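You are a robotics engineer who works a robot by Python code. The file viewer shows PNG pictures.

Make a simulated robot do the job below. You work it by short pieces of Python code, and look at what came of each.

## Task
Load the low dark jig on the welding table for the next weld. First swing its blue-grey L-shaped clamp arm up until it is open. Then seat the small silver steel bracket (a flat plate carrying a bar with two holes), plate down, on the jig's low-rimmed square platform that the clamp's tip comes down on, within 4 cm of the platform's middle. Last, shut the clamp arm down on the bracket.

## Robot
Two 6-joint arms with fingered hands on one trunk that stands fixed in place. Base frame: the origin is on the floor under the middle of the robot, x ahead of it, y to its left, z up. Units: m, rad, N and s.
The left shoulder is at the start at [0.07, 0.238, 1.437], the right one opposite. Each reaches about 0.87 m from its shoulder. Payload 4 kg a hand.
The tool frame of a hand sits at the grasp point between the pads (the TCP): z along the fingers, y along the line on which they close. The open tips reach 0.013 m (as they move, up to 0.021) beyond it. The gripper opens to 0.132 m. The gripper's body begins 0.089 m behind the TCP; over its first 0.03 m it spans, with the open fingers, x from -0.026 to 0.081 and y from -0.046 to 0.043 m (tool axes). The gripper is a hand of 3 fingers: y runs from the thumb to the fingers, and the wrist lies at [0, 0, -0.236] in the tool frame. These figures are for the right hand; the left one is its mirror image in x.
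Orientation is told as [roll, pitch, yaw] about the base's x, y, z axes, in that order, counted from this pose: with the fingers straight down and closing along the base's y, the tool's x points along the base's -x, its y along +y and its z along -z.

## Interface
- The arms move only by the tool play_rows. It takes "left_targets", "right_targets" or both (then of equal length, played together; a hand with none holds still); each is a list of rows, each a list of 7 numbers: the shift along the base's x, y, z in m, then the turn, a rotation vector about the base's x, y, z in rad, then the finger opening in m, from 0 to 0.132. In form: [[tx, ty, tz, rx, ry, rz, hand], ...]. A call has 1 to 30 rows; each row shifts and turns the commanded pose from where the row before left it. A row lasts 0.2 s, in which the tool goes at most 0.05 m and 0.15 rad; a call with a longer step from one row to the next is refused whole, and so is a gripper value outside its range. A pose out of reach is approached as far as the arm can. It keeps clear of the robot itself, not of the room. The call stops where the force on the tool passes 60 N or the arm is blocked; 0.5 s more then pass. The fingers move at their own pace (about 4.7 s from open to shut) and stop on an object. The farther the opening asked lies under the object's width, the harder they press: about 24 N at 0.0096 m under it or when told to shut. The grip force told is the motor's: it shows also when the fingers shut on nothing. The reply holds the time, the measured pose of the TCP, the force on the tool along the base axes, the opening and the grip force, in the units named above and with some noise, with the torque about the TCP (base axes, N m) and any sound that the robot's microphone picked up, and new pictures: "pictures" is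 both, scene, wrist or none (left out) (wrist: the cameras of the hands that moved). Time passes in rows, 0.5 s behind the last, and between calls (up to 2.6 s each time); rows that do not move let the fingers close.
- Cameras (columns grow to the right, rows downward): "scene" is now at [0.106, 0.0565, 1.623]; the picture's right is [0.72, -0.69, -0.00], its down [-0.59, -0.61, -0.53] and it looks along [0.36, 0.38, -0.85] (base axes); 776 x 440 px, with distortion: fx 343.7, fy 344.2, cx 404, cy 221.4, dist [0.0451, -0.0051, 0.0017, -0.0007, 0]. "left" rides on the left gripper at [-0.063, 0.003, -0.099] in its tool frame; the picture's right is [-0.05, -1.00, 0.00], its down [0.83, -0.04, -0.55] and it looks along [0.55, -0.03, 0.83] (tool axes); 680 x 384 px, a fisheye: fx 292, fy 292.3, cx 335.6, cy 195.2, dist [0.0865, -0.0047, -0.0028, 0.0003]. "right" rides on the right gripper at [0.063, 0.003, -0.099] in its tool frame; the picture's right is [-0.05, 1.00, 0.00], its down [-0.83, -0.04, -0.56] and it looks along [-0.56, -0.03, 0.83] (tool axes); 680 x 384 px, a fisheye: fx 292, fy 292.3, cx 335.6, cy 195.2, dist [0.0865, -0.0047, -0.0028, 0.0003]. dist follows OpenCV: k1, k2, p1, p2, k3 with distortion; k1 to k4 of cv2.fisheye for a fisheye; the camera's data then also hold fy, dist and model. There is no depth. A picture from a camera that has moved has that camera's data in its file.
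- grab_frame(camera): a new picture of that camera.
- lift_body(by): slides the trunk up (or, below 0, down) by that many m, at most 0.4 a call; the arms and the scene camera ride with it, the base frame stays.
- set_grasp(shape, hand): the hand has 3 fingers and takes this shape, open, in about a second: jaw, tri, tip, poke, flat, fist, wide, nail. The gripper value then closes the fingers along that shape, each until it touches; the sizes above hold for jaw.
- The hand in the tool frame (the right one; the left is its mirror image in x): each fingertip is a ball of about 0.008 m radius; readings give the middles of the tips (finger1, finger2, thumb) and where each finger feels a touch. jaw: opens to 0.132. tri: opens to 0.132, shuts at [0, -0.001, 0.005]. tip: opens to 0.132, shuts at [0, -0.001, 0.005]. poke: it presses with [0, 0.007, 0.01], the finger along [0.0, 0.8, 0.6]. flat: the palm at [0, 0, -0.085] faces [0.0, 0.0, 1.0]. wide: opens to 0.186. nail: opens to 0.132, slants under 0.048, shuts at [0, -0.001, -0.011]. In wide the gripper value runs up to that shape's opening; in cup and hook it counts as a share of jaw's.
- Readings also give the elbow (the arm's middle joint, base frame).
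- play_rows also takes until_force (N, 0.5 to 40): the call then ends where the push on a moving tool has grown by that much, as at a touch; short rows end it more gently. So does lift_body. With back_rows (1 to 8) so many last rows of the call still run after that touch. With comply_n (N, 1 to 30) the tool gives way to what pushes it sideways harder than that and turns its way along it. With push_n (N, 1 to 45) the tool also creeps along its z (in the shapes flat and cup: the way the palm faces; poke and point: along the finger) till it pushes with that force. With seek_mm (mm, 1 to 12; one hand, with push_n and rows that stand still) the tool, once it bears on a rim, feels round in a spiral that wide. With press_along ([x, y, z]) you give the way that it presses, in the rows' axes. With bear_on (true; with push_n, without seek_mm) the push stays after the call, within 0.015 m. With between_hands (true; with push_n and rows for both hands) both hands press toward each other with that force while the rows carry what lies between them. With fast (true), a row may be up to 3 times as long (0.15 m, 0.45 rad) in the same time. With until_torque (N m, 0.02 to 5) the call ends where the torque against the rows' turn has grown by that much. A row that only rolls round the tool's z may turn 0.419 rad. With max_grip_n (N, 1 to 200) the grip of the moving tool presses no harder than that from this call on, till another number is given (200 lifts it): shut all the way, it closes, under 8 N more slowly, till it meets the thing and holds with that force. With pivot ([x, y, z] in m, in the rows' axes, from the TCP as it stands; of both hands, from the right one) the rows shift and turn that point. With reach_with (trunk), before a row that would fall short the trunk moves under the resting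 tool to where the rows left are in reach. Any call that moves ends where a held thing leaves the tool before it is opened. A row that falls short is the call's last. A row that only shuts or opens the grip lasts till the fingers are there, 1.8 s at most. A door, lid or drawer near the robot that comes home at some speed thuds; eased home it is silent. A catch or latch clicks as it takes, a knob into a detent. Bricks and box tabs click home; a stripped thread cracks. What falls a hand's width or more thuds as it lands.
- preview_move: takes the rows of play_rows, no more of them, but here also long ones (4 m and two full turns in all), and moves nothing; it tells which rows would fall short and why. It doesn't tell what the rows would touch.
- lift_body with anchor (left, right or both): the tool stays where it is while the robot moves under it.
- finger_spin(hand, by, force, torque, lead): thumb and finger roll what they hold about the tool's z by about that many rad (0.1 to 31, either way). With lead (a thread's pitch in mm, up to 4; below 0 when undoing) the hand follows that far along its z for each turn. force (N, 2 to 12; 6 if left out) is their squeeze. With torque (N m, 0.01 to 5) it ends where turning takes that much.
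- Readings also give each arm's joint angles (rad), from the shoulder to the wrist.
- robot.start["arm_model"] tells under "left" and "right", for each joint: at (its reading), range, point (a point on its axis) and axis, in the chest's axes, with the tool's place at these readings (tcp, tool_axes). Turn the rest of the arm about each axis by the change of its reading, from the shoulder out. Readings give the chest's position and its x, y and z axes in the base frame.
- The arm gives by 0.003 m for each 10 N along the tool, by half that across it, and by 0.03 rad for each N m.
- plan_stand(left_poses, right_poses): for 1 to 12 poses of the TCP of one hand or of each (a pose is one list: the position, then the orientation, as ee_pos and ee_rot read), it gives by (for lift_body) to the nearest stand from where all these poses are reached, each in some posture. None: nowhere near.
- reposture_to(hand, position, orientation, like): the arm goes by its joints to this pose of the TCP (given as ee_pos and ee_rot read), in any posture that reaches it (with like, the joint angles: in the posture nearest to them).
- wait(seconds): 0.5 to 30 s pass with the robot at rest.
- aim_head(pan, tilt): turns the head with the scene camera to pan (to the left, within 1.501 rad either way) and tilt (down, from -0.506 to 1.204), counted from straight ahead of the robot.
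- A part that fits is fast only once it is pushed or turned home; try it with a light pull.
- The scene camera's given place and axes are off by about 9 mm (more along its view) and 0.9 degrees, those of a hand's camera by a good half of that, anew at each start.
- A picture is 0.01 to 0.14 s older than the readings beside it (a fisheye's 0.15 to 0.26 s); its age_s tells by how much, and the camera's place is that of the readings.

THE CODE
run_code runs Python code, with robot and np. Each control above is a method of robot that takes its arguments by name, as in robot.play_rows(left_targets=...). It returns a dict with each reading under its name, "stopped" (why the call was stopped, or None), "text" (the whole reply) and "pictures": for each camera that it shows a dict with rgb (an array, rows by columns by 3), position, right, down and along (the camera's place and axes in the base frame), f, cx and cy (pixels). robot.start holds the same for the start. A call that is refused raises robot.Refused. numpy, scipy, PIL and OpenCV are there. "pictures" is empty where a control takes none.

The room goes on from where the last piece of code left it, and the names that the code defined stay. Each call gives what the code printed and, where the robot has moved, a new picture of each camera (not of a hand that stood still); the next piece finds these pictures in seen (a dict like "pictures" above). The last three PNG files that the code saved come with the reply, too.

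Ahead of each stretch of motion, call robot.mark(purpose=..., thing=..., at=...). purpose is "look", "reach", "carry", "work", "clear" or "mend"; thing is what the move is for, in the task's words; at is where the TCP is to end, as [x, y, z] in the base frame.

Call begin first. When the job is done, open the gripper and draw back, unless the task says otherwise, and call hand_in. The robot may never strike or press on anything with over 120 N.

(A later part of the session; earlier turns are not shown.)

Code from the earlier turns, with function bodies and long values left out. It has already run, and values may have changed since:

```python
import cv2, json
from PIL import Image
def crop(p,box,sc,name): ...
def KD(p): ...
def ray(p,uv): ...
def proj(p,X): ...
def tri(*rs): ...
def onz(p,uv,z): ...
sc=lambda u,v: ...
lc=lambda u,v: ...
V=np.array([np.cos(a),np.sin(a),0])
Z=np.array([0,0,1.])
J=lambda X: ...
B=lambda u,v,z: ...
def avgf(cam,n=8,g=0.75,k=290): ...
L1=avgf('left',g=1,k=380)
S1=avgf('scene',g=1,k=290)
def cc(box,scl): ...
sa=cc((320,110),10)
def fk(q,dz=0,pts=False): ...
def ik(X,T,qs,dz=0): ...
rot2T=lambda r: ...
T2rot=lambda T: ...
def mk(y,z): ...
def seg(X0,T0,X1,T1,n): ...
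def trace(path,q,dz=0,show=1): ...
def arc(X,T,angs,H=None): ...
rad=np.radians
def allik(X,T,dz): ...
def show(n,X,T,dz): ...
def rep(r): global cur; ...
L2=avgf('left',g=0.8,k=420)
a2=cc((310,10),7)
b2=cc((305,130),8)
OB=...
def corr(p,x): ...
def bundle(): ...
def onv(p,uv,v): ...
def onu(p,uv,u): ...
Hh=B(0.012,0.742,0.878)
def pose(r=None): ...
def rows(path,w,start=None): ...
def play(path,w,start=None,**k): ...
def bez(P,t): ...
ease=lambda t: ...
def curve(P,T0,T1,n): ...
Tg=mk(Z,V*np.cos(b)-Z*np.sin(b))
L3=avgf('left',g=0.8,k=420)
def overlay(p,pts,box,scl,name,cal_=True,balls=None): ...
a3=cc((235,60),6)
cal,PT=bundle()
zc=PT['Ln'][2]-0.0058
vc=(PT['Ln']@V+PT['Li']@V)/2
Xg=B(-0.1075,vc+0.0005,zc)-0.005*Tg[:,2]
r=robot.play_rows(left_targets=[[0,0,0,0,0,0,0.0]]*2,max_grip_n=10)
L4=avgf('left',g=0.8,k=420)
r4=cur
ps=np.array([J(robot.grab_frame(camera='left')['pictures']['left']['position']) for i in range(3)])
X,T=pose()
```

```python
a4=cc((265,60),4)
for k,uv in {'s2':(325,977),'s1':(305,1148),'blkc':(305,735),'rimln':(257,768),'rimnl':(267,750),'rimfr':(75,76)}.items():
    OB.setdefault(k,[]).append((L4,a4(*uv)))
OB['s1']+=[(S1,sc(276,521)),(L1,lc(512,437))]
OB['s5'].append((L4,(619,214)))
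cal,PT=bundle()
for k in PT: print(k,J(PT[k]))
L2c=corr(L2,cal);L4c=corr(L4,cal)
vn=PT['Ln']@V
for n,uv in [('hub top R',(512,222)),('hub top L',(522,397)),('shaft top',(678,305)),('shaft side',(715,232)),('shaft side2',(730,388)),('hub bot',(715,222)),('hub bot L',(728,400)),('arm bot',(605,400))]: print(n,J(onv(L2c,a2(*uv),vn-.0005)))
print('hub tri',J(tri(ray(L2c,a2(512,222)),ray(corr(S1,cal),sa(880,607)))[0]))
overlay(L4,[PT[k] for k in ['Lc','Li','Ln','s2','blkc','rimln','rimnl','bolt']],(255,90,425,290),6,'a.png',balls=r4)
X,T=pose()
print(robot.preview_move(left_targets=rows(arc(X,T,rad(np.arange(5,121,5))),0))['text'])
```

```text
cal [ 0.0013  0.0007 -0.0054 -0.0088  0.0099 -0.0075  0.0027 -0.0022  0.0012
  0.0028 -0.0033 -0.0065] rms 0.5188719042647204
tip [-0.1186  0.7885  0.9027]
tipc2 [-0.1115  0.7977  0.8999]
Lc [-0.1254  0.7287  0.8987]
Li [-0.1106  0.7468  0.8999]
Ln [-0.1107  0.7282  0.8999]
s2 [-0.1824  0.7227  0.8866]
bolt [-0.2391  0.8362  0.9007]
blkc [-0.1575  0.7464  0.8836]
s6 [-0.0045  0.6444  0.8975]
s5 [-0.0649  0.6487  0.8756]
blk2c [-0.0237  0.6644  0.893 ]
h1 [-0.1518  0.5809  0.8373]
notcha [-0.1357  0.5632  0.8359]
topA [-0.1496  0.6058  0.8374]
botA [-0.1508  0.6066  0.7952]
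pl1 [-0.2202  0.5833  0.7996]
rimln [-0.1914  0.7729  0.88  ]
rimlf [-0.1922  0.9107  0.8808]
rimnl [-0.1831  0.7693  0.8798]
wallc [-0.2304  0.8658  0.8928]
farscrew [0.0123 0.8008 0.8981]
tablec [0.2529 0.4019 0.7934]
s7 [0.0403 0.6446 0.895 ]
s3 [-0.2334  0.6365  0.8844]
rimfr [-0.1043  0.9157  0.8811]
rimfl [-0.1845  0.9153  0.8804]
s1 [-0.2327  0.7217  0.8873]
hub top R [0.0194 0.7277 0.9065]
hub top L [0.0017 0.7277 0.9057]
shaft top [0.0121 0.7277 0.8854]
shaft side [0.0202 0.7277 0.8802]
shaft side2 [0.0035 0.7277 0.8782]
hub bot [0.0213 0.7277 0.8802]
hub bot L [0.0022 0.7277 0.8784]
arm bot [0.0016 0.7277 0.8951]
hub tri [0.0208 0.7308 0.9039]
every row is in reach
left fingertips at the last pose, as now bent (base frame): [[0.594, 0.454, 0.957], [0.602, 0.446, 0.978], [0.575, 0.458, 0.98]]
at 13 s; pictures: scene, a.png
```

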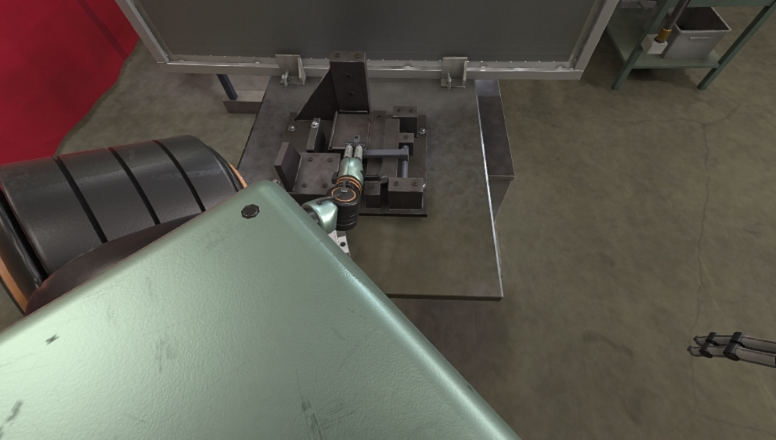

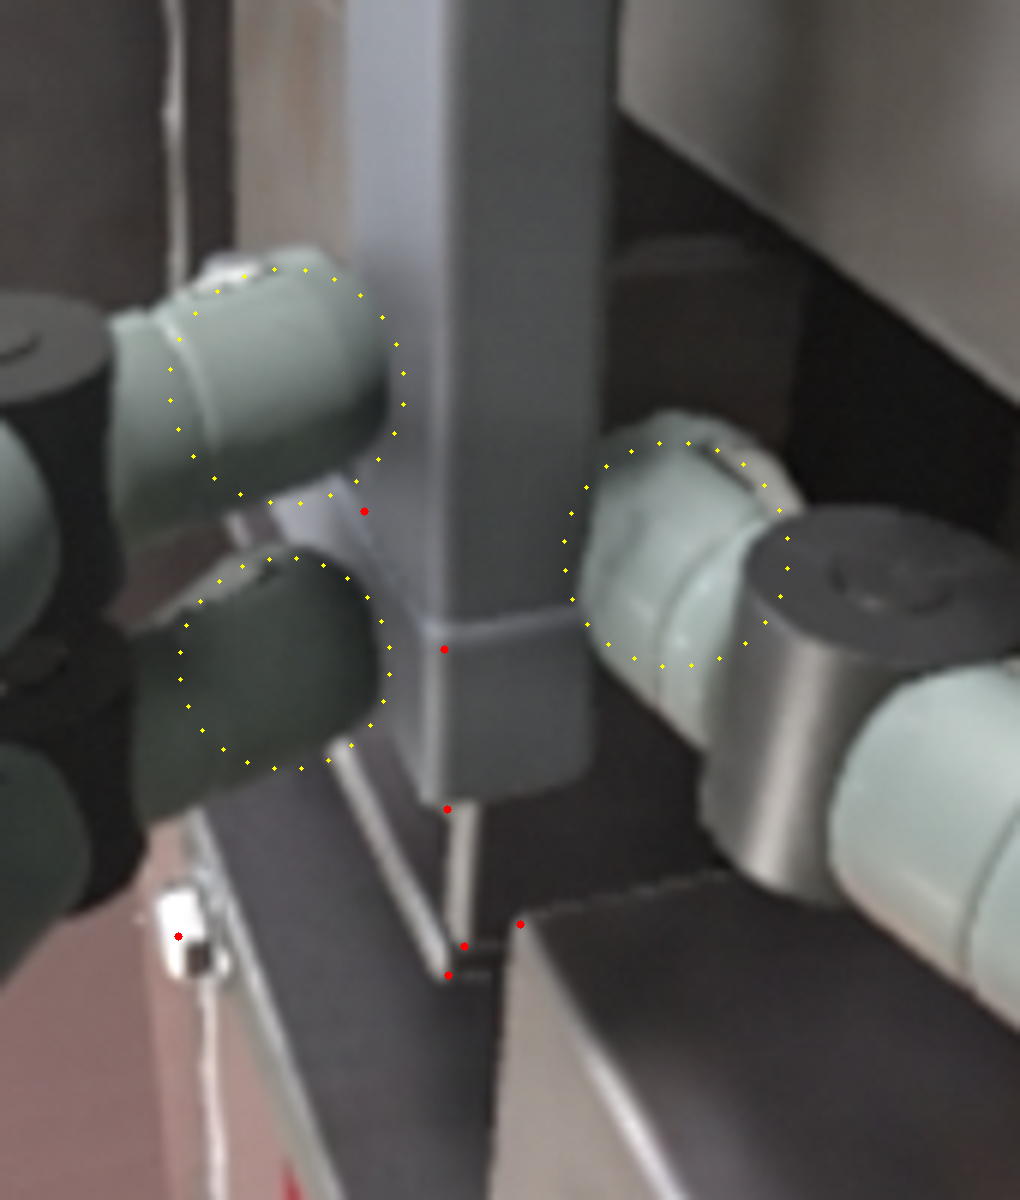

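```python
Xa0=B(-0.1079,0.7338,0.8962);Ta0=pose()[1]
robot.mark(purpose='work',thing='clamp arm',at=arc(Xa0,Ta0,[rad(100)])[0][0].tolist())
r=play(arc(Xa0,Ta0,rad(np.arange(2.2,55.1,2.2))),0,start=(Xa0,Ta0),until_force=12)
def ang(r=None):
    X,T=pose(r);d=J(X-Hh);d0=J(Xa0-Hh)
    return np.degrees(np.arctan2(d[2],-d[0])-np.arctan2(d0[2],-d0[0])),np.hypot(d[0],d[2])-np.hypot(d0[0],d0[2])
print(ang())
```

```text
t 14.8 stop stopped in row 4 (left hand): the force on the tool changed by as much as was asked; the commanded pose now lies on the row's line, as far along as the tool got J [-0.1059  0.7354  0.9011] y [0.075 0.349 0.934] z [-0.034  0.937 -0.347] F [ 0.3 -0.6 -6.4] Tq [ 0.04 -0.01  0.  ] w 0.0116 g 9.8 q [-0.354, 0.583, 0.0, 1.583, -0.833, -0.77, 1.62]
    left_fingertips: [[-0.0122, 0.0086, 0.0037], [0.0116, 0.0061, 0.0034], [-0.0002, -0.0194, 0.005]]
    left_touch: [[-0.0116, 0.0034, 0.0059], [0.0111, 0.001, 0.0057], [0.0006, -0.0124, 0.0029]]
    left joints allow a turn about the tool's z of: [4.538, -1.396]
    stopped in row 4 (left hand): the force on the tool changed by as much as was asked; the commanded pose now lies on the row's line, as far along as the tool got
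(np.float64(2.4531843584464497), np.float64(-0.0011204271550367684))
at 15 s; pictures: scene, left
```

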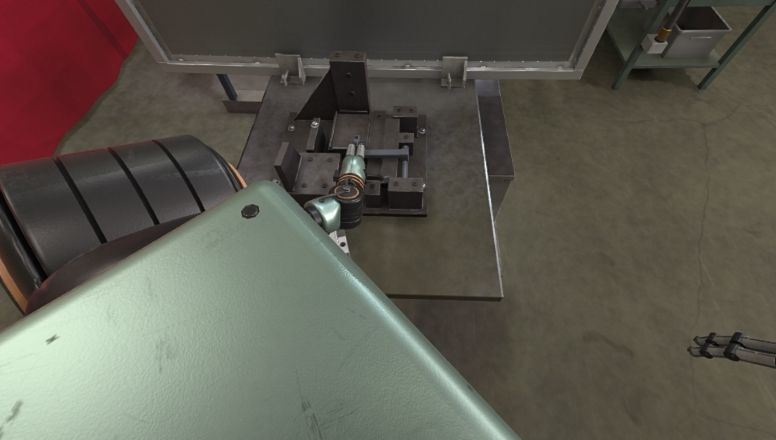

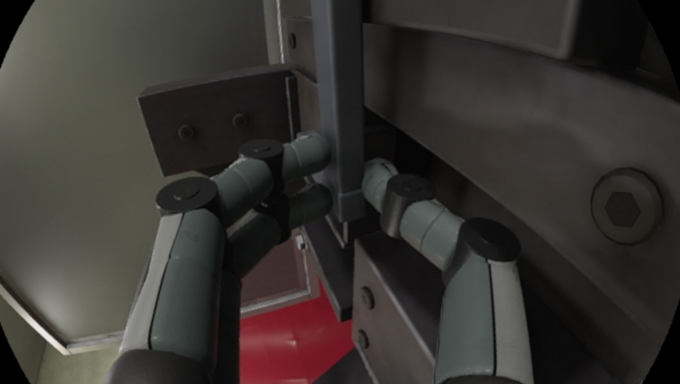

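```python
L5=avgf('left',g=0.8,k=420)
overlay(L5,[PT[k] for k in ['Lc','Li','Ln','s2','blkc','rimln','rimnl','bolt']],(255,90,425,290),6,'a.png',balls=cur)
for rr in (r4,cur):
    X,T=pose(rr);print([J(X+T@t) for t in rr['left_fingertips']])
```

```text
[array([-0.0969,  0.742 ,  0.9071]), array([-0.1206,  0.7428,  0.9071]), array([-0.108 ,  0.7313,  0.8815])]
[array([-0.0932,  0.742 ,  0.9069]), array([-0.1171,  0.7407,  0.9066]), array([-0.1073,  0.7333,  0.8812])]
at 15 s; pictures: a.png
```

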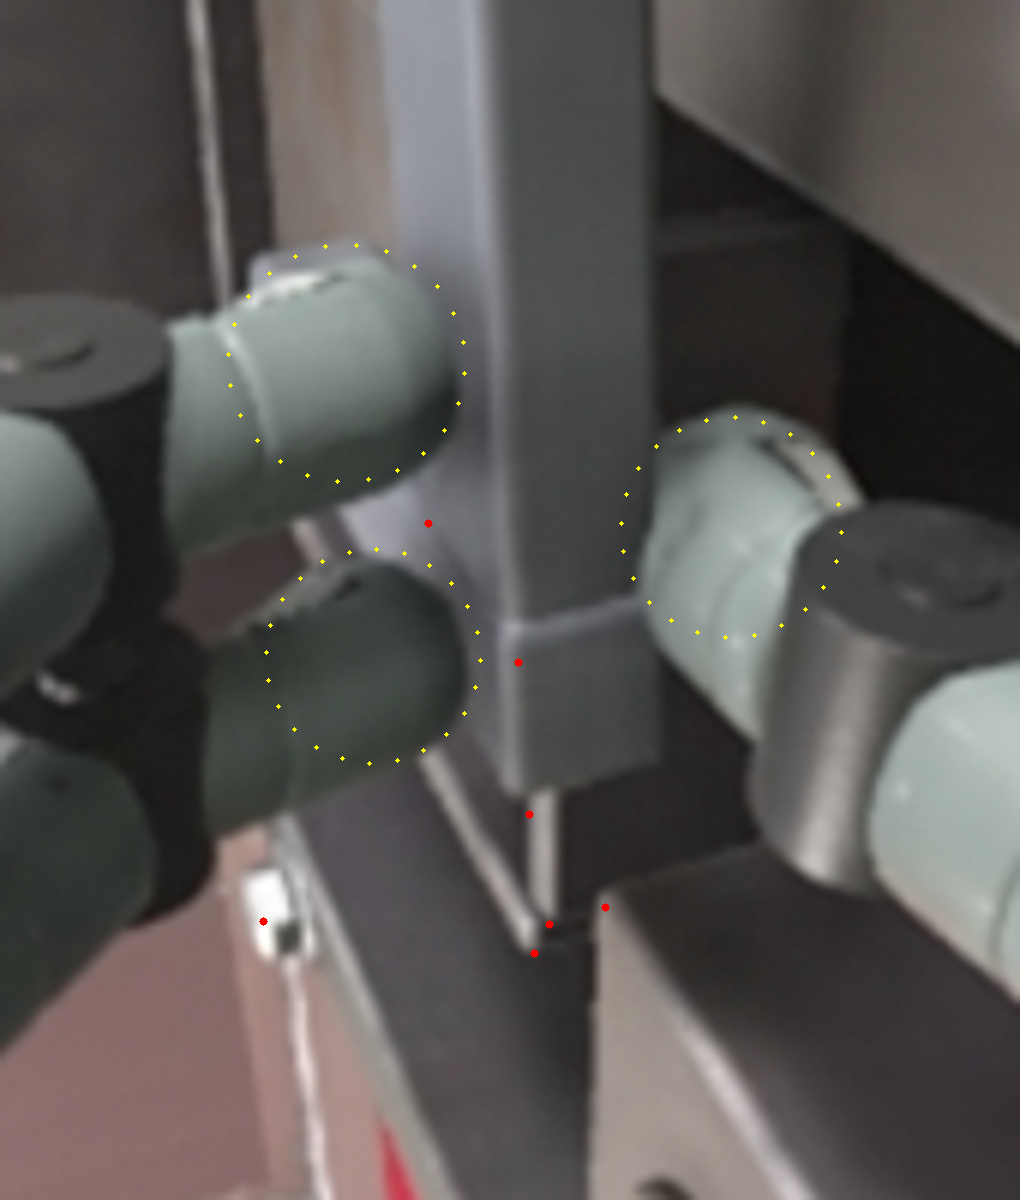

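```python
def arc2(ths,lag):
    lag=np.broadcast_to(lag,len(ths))
    return [(arc(Xa0,Ta0,[rad(t)])[0][0],arc(Xa0,Ta0,[rad(t-l)])[0][1]) for t,l in zip(ths,lag)]
ths=np.r_[2.5,np.arange(4.5,24,2.1)]
r=play(arc2(ths,np.minimum(ths-4.5,4)),0,until_force=25,max_grip_n=24)
print(ang())
X,T=pose();print([J(X+T@t) for t in cur['left_fingertips']])
```

```text
t 16.6 stop stopped in row 7 (left hand): the force on the tool changed by as much as was asked; the commanded pose now lies on the row's line, as far along as the tool got J [-0.1057  0.7322  0.9065] y [0.102 0.345 0.933] z [-0.046  0.938 -0.342] F [  0.5   2.4 -12.9] Tq [ 0.29 -0.15  0.01] w 0.0099 g 23.9 q [-0.36, 0.581, 0.0, 1.607, -0.831, -0.798, 1.583]
    left_fingertips: [[-0.0109, 0.0026, 0.0016], [0.0128, 0.0003, 0.0004], [-0.0001, -0.0233, 0.0065]]
    left_touch: [[-0.0148, -0.001, 0.0086], [0.0076, -0.0039, 0.0067], [0.0011, -0.0184, 0.0036]]
    left joints allow a turn about the tool's z of: [4.538, -1.396]
    stopped in row 7 (left hand): the force on the tool changed by as much as was asked; the commanded pose now lies on the row's line, as far along as the tool got
(np.float64(4.975799565110115), np.float64(-0.0001314886748102484))
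[array([-0.0947,  0.7347,  0.9072]), array([-0.1184,  0.7325,  0.9081]), array([-0.1083,  0.7302,  0.8825])]
at 17 s; pictures: scene, left
```

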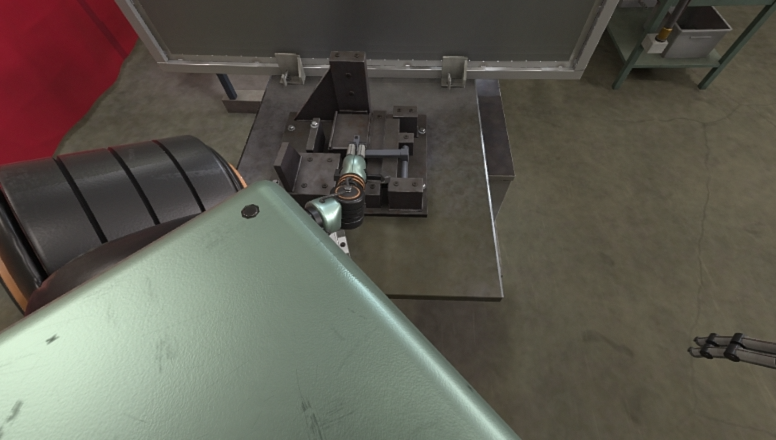

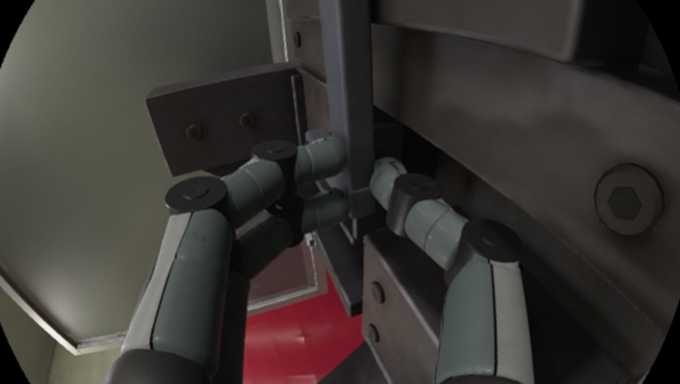

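```python
r6=cur
L6=avgf('left',g=0.7,k=450);S6=avgf('scene',g=0.7,k=330)
Image.fromarray(L6['rgb']).resize((1360,768),Image.BICUBIC).save('a.png')
overlay(L6,[PT[k] for k in ['Lc','Li','Ln','s2','blkc','rimln','rimnl','bolt','tipc2','rimfr']],(265,65,435,275),6,'b.png',balls=cur)
crop(S6,(270,40,530,230),5,'c.png')
```

```text
at 17 s; pictures: a.png, b.png, c.png
```

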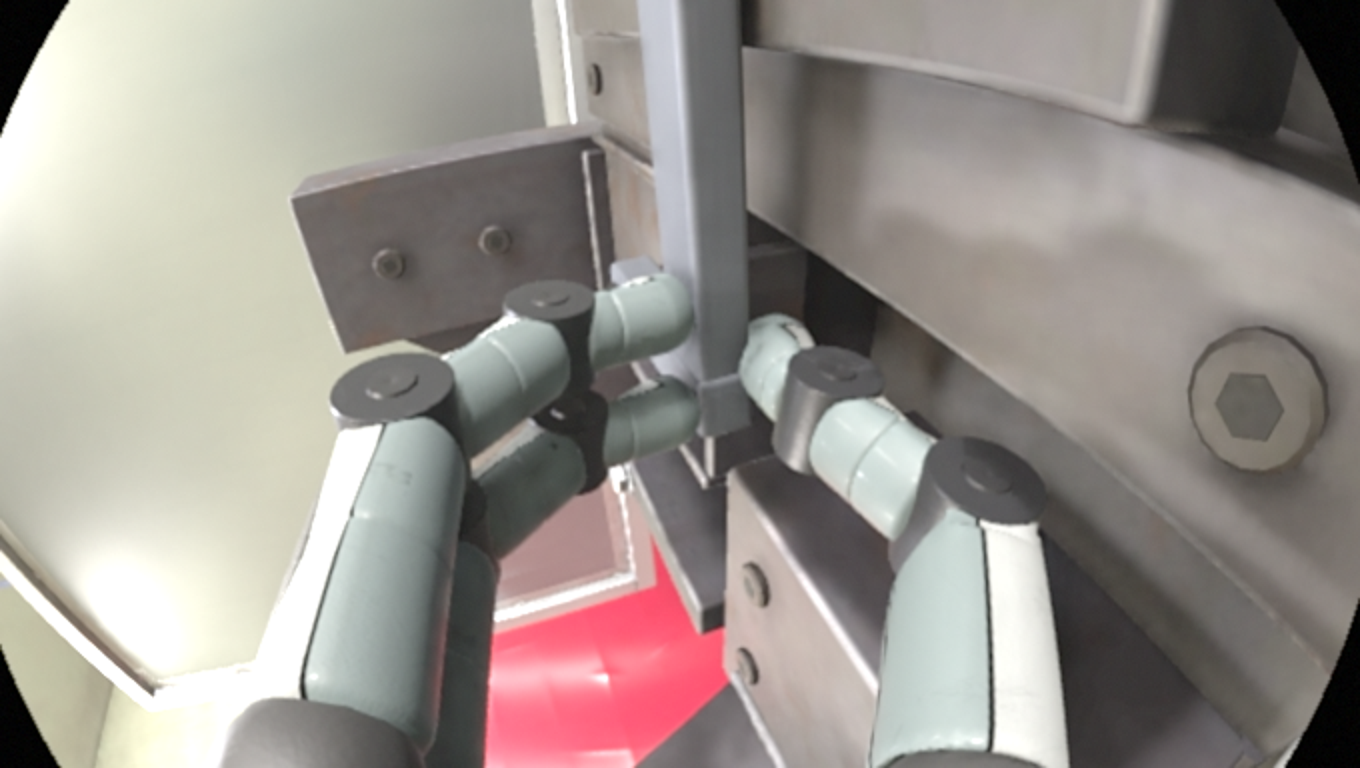

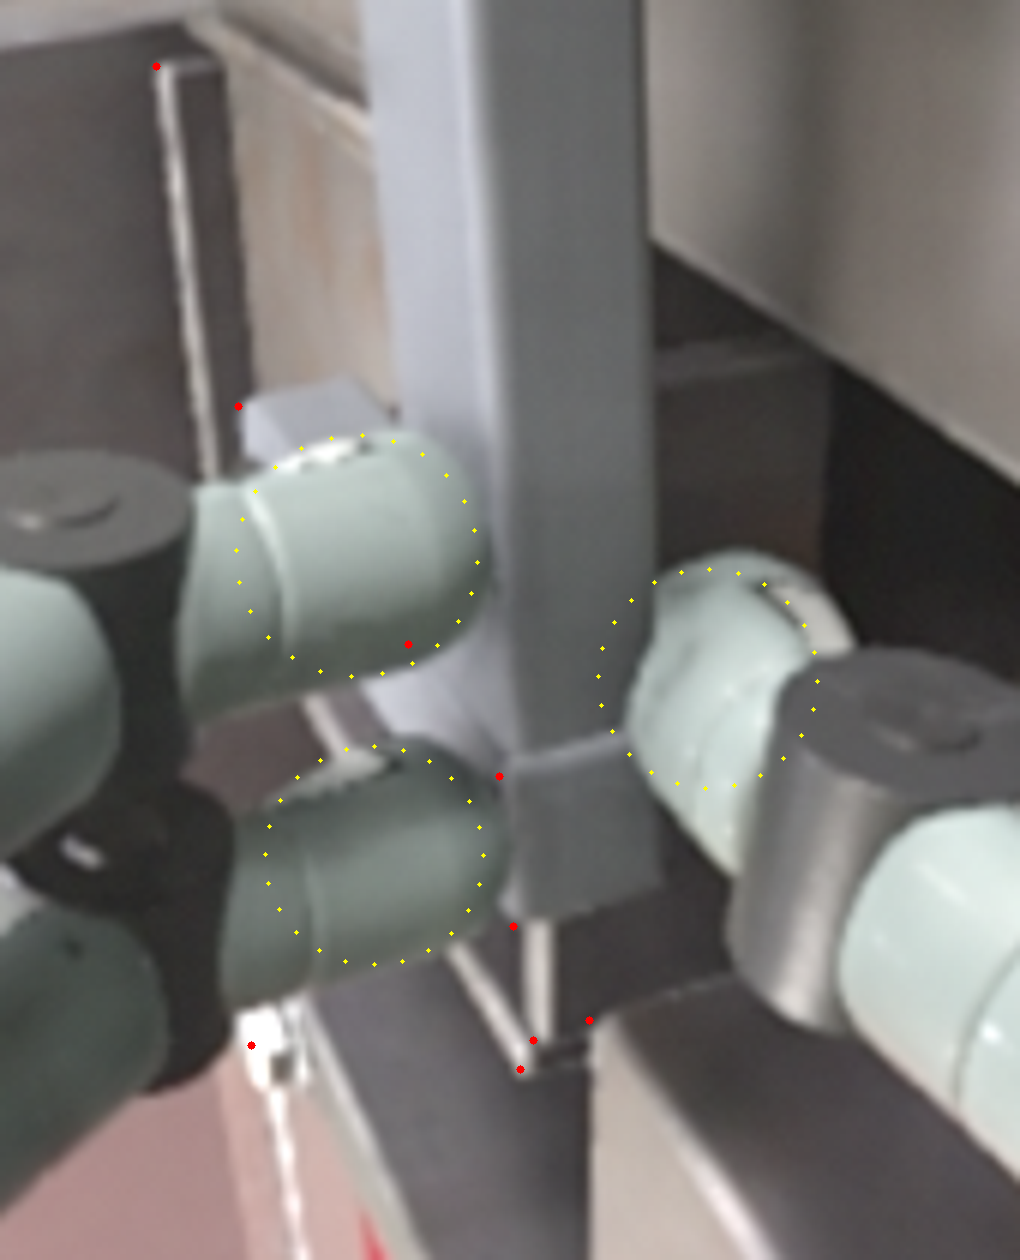

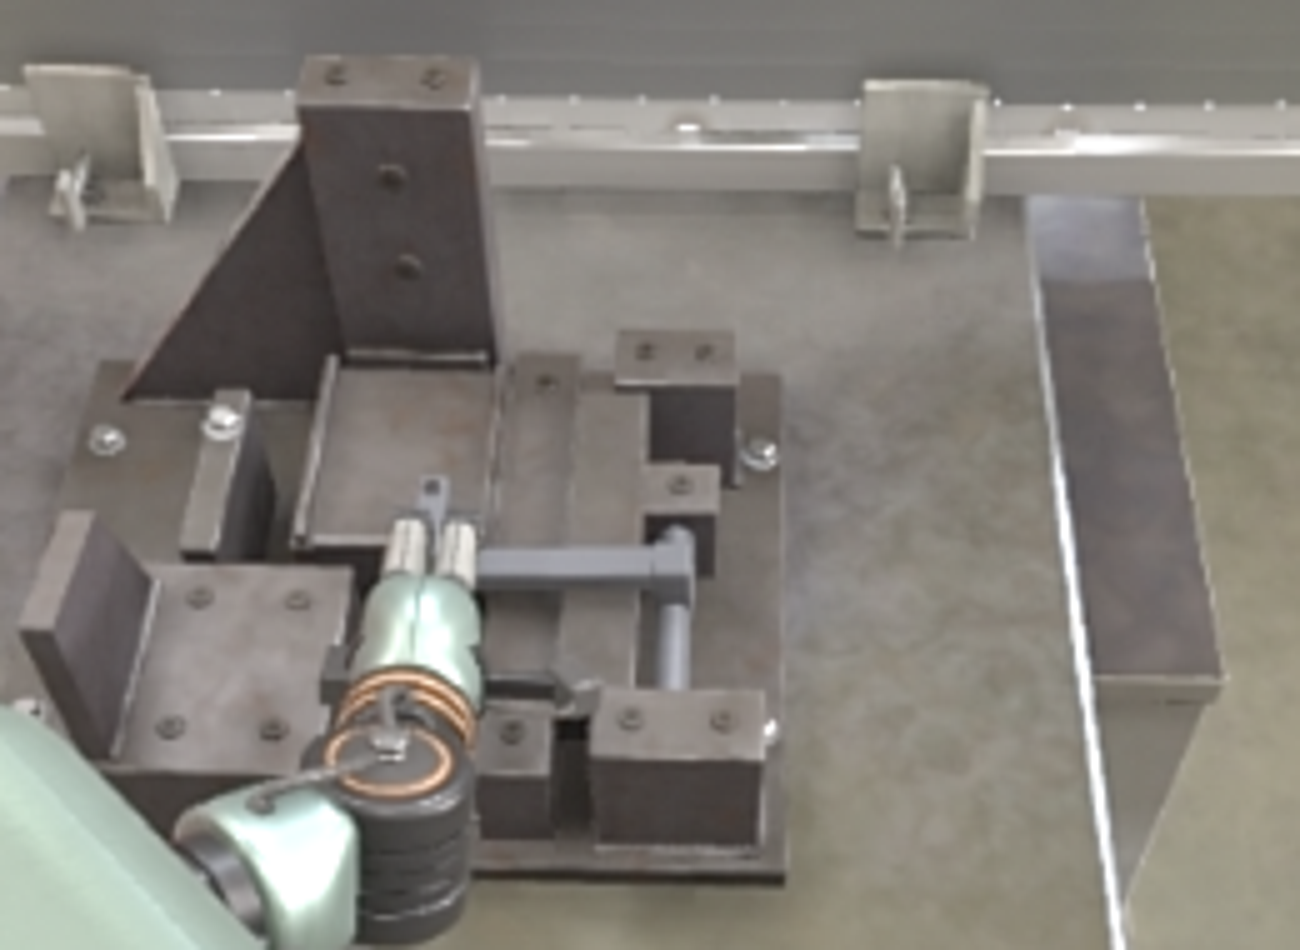

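```python
def tips(r=None):
    r=r or cur;X,T=pose(r);return np.array([J(X+T@t) for t in r['left_fingertips']])
for i in range(4):
    d=B(0.0004,0.0045 if i==0 else 0.002,0.006)
    r=robot.play_rows(left_targets=[[*(d/2),0,0,0,0]]*2);rep(r)
    tp=tips();print(tp)
    if tp[:,2].mean()>0.9025 or np.linalg.norm(r['left_contact_force'])>38 or r['stopped']: break
```

```text
t 17.4 stop None J [-0.1061  0.7355  0.9073] y [0.1   0.353 0.93 ] z [-0.049  0.935 -0.35 ] F [  3.5  -5.  -24.3] Tq [ 0.14 -0.16 -0.01] w 0.0101 g 24.2 q [-0.361, 0.592, 0.0, 1.618, -0.799, -0.805, 1.566]
    left_fingertips: [[-0.0127, 0.0024, 0.001], [0.0117, -0.0002, -0.0008], [-0.0001, -0.0242, 0.0065]]
    left_touch: [[-0.0149, -0.0022, 0.007], [0.0081, -0.0051, 0.0061], [0.0017, -0.02, 0.0035]]
    left joints allow a turn about the tool's z of: [4.538, -1.396]
[[-0.0933  0.7374  0.9078]
 [-0.1177  0.7345  0.9087]
 [-0.1088  0.733   0.8825]]
t 18.2 stop None J [-0.1065  0.7349  0.9097] y [0.1   0.363 0.927] z [-0.044  0.932 -0.36 ] F [  5.3  -7.4 -31.8] Tq [ 0.11 -0.23  0.07] w 0.011 g 24.3 q [-0.368, 0.606, 0.0, 1.634, -0.773, -0.81, 1.555]
    left_fingertips: [[-0.0118, -0.0002, 0.0005], [0.0123, -0.0036, -0.0017], [0.0003, -0.0264, 0.007]]
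    left_touch: [[-0.014, -0.0043, 0.0065], [0.0092, -0.0081, 0.0048], [0.0008, -0.0219, 0.0029]]
    left joints allow a turn about the tool's z of: [4.538, -1.396]
[[-0.0949  0.7354  0.9081]
 [-0.1191  0.732   0.9083]
 [-0.1098  0.7319  0.8828]]
t 19.0 stop None J [-0.1071  0.7355  0.9121] y [0.096 0.369 0.925] z [-0.048  0.929 -0.366] F [  5.6  -8.9 -39.8] Tq [ 0.06 -0.3   0.03] w 0.0116 g 24.0 q [-0.372, 0.616, 0.0, 1.648, -0.75, -0.822, 1.545]
    left_fingertips: [[-0.0116, -0.0031, -0.0009], [0.0119, -0.005, -0.0023], [-0.0001, -0.0291, 0.0068]]
    left_touch: [[-0.0139, -0.0096, 0.0031], -, [0.0011, -0.0249, 0.002]]
    left joints allow a turn about the tool's z of: [4.538, -1.396]
[[-0.0958  0.7336  0.9083]
 [-0.1193  0.7314  0.9096]
 [-0.1101  0.7311  0.8827]]
at 19 s; pictures: scene, left
```

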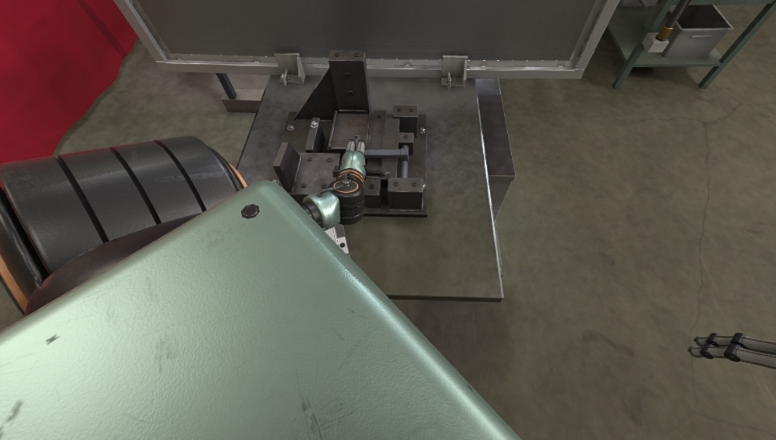

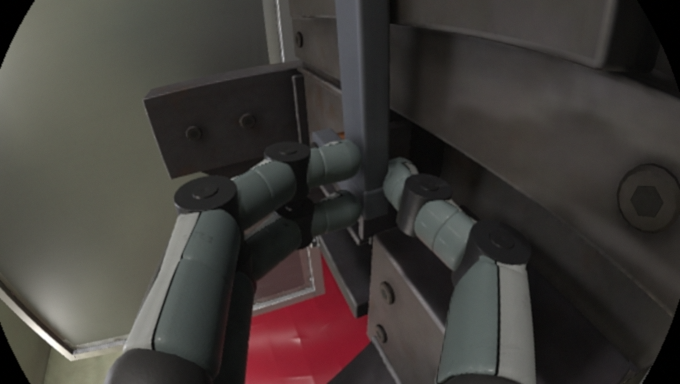

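```python
r7=cur
L7=avgf('left',g=0.7,k=450);S7=avgf('scene',g=0.7,k=330)
overlay(L7,[PT[k] for k in ['Lc','Li','Ln','s2','blkc','rimln','rimnl','bolt','tipc2','rimfr']],(275,55,445,265),6,'b.png',balls=cur)
crop(S7,(320,100,450,220),10,'c.png')
L3c=corr(L3,cal)
overlay(L3,[[B(-0.1254,0.7285,0.8992),B(0.0,0.7285,0.8992)],[B(-0.1254,0.7285,0.8872),B(0.0,0.7285,0.8872)]],(290,0,400,190),7,'a.png')
print(cur['text'])
```

```text
time: 19.0
left_ee_pos: [0.4495, 0.5919, 0.9121]
left_ee_rot: [1.194, 0.107, -0.785]
left_contact_force: [-2.4, -10.2, -39.8]
left_ft_torque: [-0.17, -0.25, 0.03]
left_width: 0.0116
left_finger_force: 24.0
left_shape: jaw
left_fingertips: [[-0.0116, -0.0031, -0.0009], [0.0119, -0.005, -0.0023], [-0.0001, -0.0291, 0.0068]]
left_touch: [[-0.0139, -0.0096, 0.0031], -, [0.0011, -0.0249, 0.002]]
left_joint angles: [-0.372, 0.616, 0.0, 1.648, -0.75, -0.822, 1.545]
left_elbow: [0.0013, 0.4227, 1.1211]
right_ee_pos: [0.5456, -0.2347, 0.9708]
right_ee_rot: [-0.003, 0.004, 0.002]
right_contact_force: [0.3, 1.0, 1.0]
right_ft_torque: [0.01, -0.01, -0.01]
right_width: 0.1321
right_finger_force: 0.1
right_shape: jaw
right_fingertips: [[0.0121, 0.0744, 0.0046], [-0.0123, 0.0736, 0.0042], [-0.0001, -0.075, 0.0046]]
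right_joint angles: [0.469, 0.002, 0.0, 1.534, 0.002, -2.002, -1.573]
right_elbow: [0.2441, -0.2376, 1.1021]
left joints allow a turn about the tool's z of: [4.538, -1.396]
trunk travel left (down, up): [-0.822, 0.118]
chest position: [0.0077, 0.0065, 1.3765]
chest axes: [[1.0, -0.0001, -0.0055], [0.0001, 1.0, -0.004], [0.0055, 0.004, 1.0]]
head pan, tilt: [0.81, 1.014]
at 19 s; pictures: b.png, c.png, a.png
```

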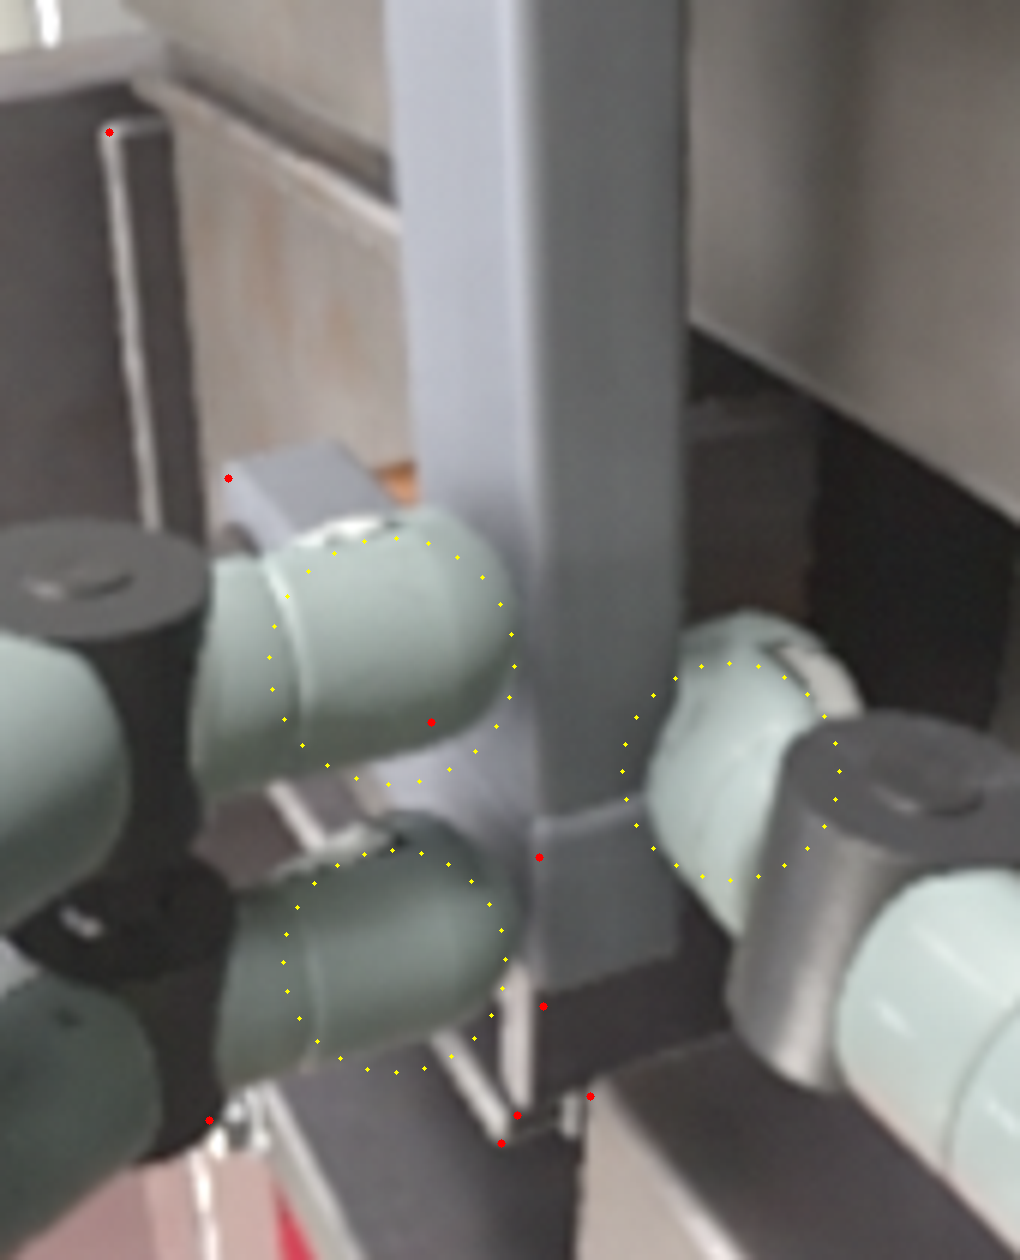

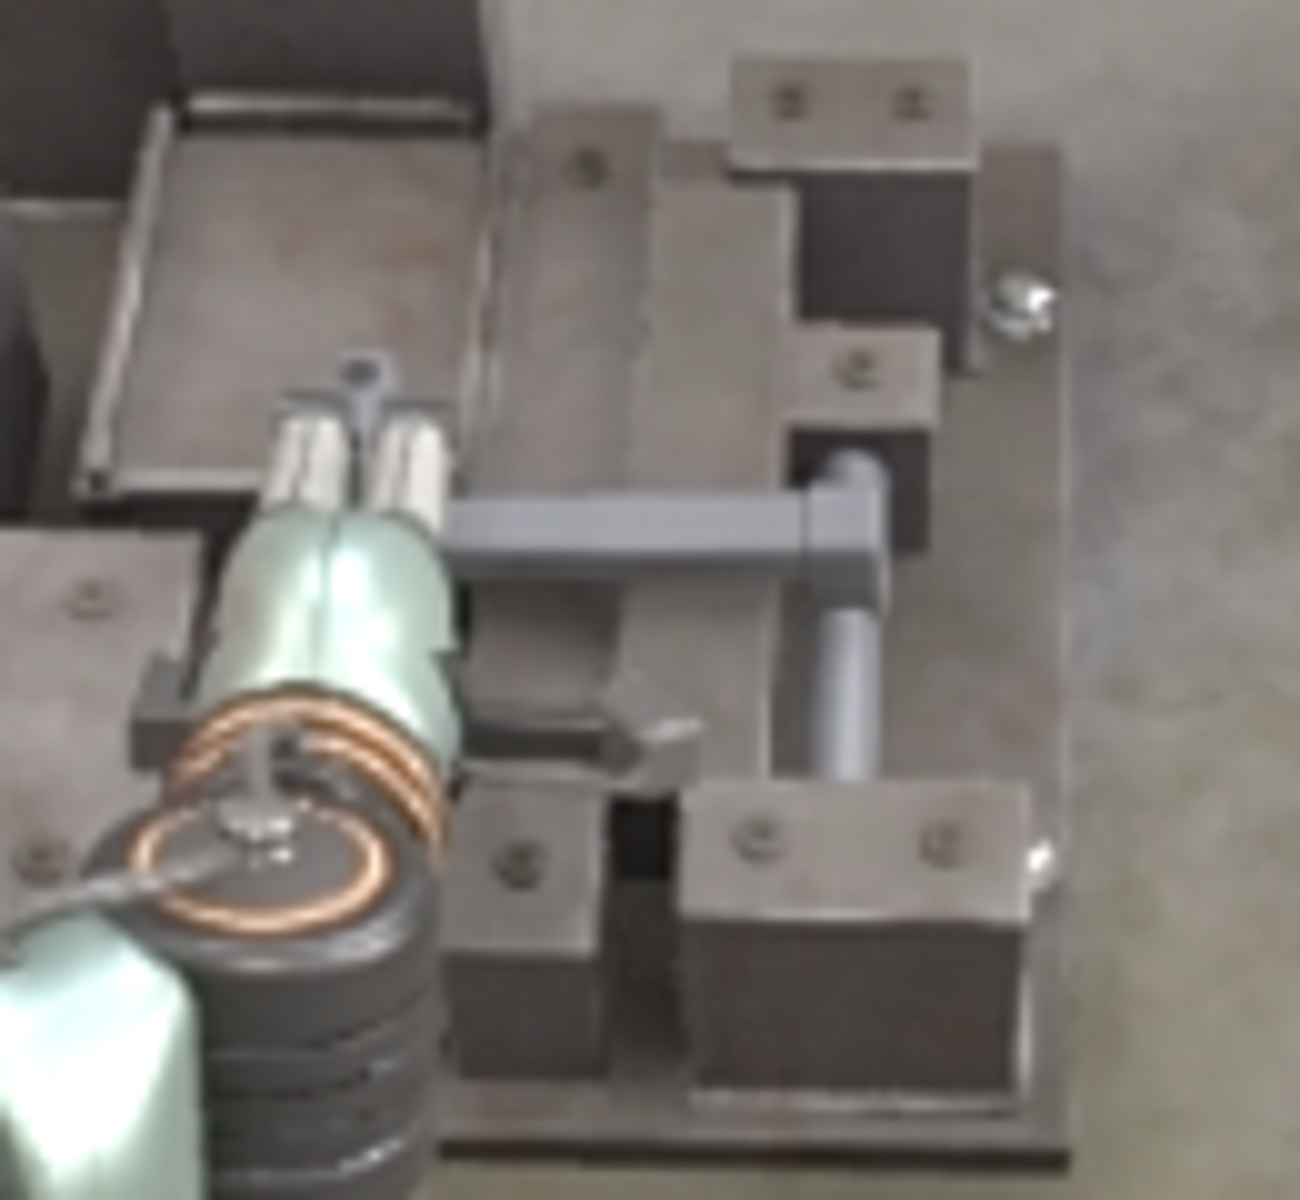

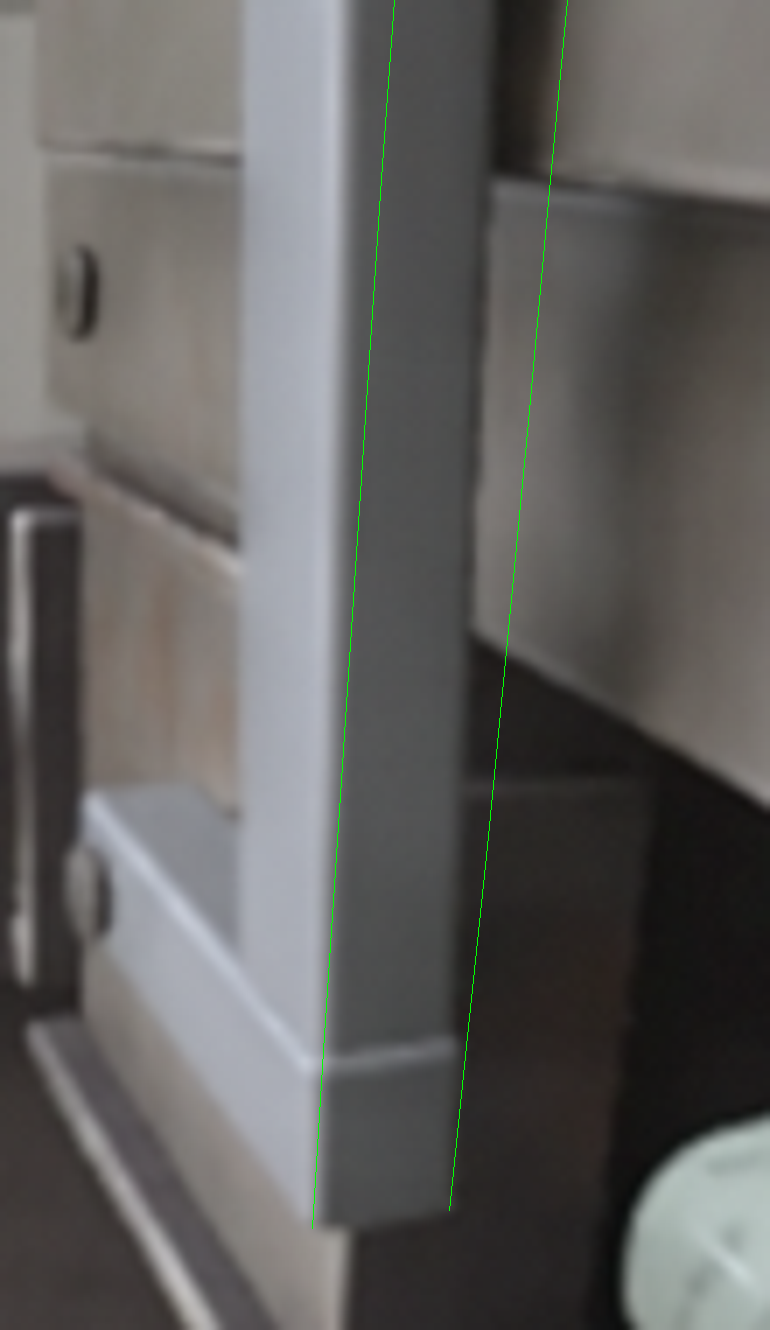

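```python
for i in range(2):
    d=B(0.0015,0.0012,0.0055)
    r=robot.play_rows(left_targets=[[*(d/2),0,0,0,0]]*2);rep(r)
    tp=tips();print(tp)
    if tp[2,2]>0.886 or np.linalg.norm(r['left_contact_force'])>50 or r['stopped']: break
```

```text
t 20.5 stop stopped in row 2 (left hand): the held thing left the tool; the commanded pose is now the measured one J [-0.106   0.7344  0.91  ] y [0.082 0.375 0.924] z [-0.047  0.927 -0.372] F [  2.8  -2.  -17.6] Tq [ 0.24 -0.25 -0.05] w 0.0109 g 23.9 q [-0.368, 0.613, 0.0, 1.639, -0.742, -0.815, 1.55]
    left_fingertips: [[-0.0116, -0.0012, -0.0006], [0.0123, -0.004, -0.0021], [-0.0006, -0.027, 0.007]]
    left_touch: [[-0.0158, -0.0056, 0.0074], [0.0078, -0.0077, 0.0064], [0.0013, -0.0222, 0.0026]]
    left joints allow a turn about the tool's z of: [4.538, -1.396]
    stopped in row 2 (left hand): the held thing left the tool; the commanded pose is now the measured one
[[-0.0946  0.7336  0.908 ]
 [-0.1185  0.7308  0.9082]
 [-0.108   0.7308  0.8824]]
at 20 s; pictures: scene
```

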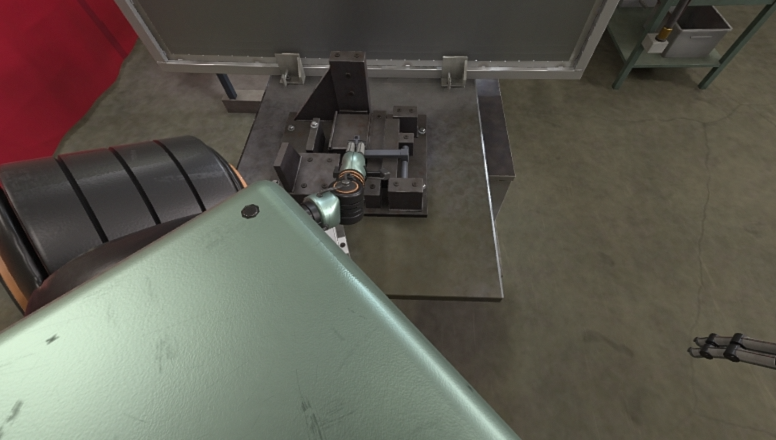

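```python
X,T=pose()
Xh=B(-0.1185,0.7485,0.8965)
robot.mark(purpose='work',thing='clamp arm',at=(Xh+[0,0,0.04]).tolist())
p1=curve([X,B(-0.108,0.734,0.8955)],T,Tg,4)
p2=curve([B(-0.108,0.734,0.8955),Xh],Tg,Tg,3)
r=play(p1+p2,0.024);print(tips())
```

```text
t 22.4 stop None J [-0.1176  0.7479  0.9032] y [0.015 0.344 0.939] z [-0.007  0.939 -0.344] F [-0.2 -0.9 -3.2] Tq [-0.05 -0.04  0.03] w 0.0238 g 0.1 q [-0.358, 0.637, 0.0, 1.545, -0.831, -0.714, 1.742]
    left_fingertips: [[-0.0127, 0.0206, 0.0044], [0.0126, 0.0205, 0.0049], [0.0011, -0.0237, 0.005]]
    left_touch: [-, -, [-0.0006, -0.0157, 0.0024]]
    left joints allow a turn about the tool's z of: [4.712, -1.222]
[[-0.1046  0.7591  0.9208]
 [-0.1299  0.7595  0.921 ]
 [-0.1191  0.7444  0.8792]]
at 22 s; pictures: scene, left
```

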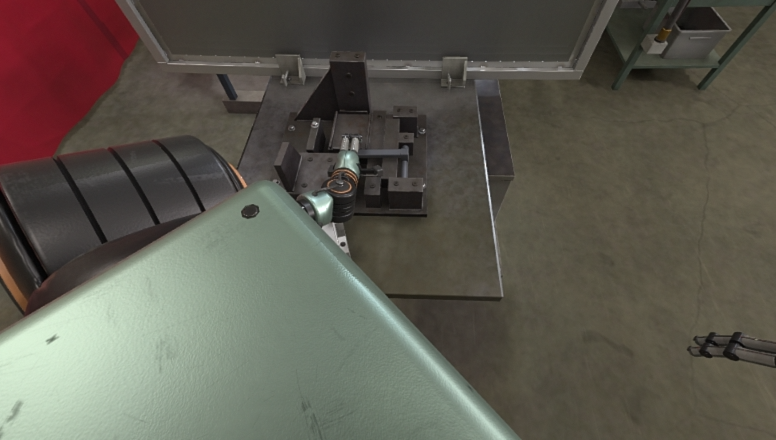

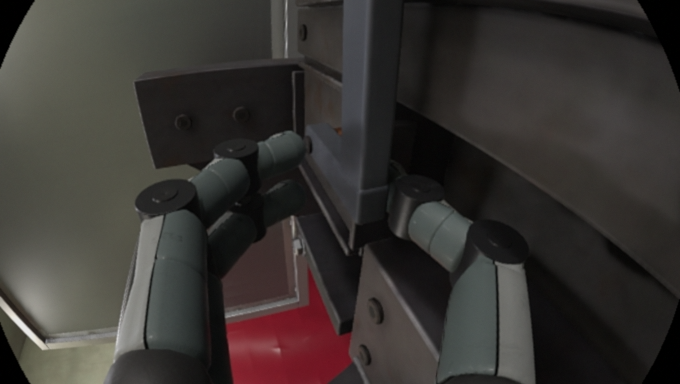

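```python
L8=avgf('left',g=0.7,k=450);r8=cur
for i,h in enumerate([0.018,0.007,0.006,0.005,0.005,0.005,0.005]):
    d=B(0.06*h,0.22*h,h);n=4 if i==0 else 1
    r=robot.play_rows(left_targets=[[*(d/n),0,0,0,0.024]]*n);rep(r)
    tp=tips();print(tp[2])
    if tp[2,2]>0.886 or np.linalg.norm(r['left_contact_force'])>50 or r['stopped']: break
```

```text
t 23.7 stop None J [-0.1183  0.7497  0.9122] y [0.009 0.347 0.938] z [ 0.002  0.938 -0.347] F [  3.9  -6.  -23.6] Tq [ 0.28 -0.06  0.04] w 0.0294 g 0.0 q [-0.382, 0.67, 0.0, 1.588, -0.785, -0.737, 1.735]
    left_fingertips: [[-0.0127, 0.0206, 0.0044], [0.0126, 0.0205, 0.0049], [-0.0002, -0.0312, 0.0061]]
    left_touch: [-, -, [-0.0004, -0.0292, -0.0049]]
    left joints allow a turn about the tool's z of: [4.712, -1.222]
[-0.1184  0.7446  0.8808]
t 24.4 stop None J [-0.1188  0.7499  0.9123] y [0.003 0.347 0.938] z [-0.003  0.938 -0.347] F [  6.4  -9.  -38.7] Tq [ 0.53 -0.16  0.1 ] w 0.0292 g 0.1 q [-0.387, 0.675, 0.0, 1.6, -0.773, -0.745, 1.733]
    left_fingertips: [[-0.0127, 0.0206, 0.0044], [0.0126, 0.0205, 0.0049], [-0.0002, -0.0312, 0.0061]]
    left_touch: [-, -, [-0.0001, -0.0292, -0.0069]]
    left joints allow a turn about the tool's z of: [4.712, -1.222]
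[-0.1187  0.7448  0.8809]
t 25.1 stop None J [-0.1187  0.7518  0.9142] y [-0.001  0.349  0.937] z [-0.003  0.937 -0.349] F [  8.9 -10.7 -47.4] Tq [ 0.69 -0.22  0.15] w 0.0308 g 0.0 q [-0.394, 0.684, 0.0, 1.611, -0.766, -0.756, 1.737]
    left_fingertips: [[-0.0127, 0.0206, 0.0044], [0.0126, 0.0205, 0.0049], [0.0006, -0.0316, 0.0061]]
    left_touch: [-, -, [-0.0003, -0.0317, -0.0086]]
    left joints allow a turn about the tool's z of: [4.712, -1.222]
[-0.1193  0.7465  0.8825]
t 26.0 stop None J [-0.1181  0.7512  0.9213] y [-0.001  0.349  0.937] z [-0.003  0.937 -0.349] F [  8.7 -11.4 -47.3] Tq [ 0.69 -0.21  0.16] w 0.0315 g 0.0 q [-0.4, 0.695, 0.0, 1.628, -0.752, -0.766, 1.73]
    left_fingertips: [[-0.0127, 0.0206, 0.0044], [0.0126, 0.0205, 0.0049], [0.0004, -0.033, 0.0055]]
    left_touch: [-, -, [-0.0005, -0.0322, -0.009]]
    left joints allow a turn about the tool's z of: [4.712, -1.222]
    heard: click
[-0.1185  0.7448  0.8885]
at 26 s; pictures: scene, left
```

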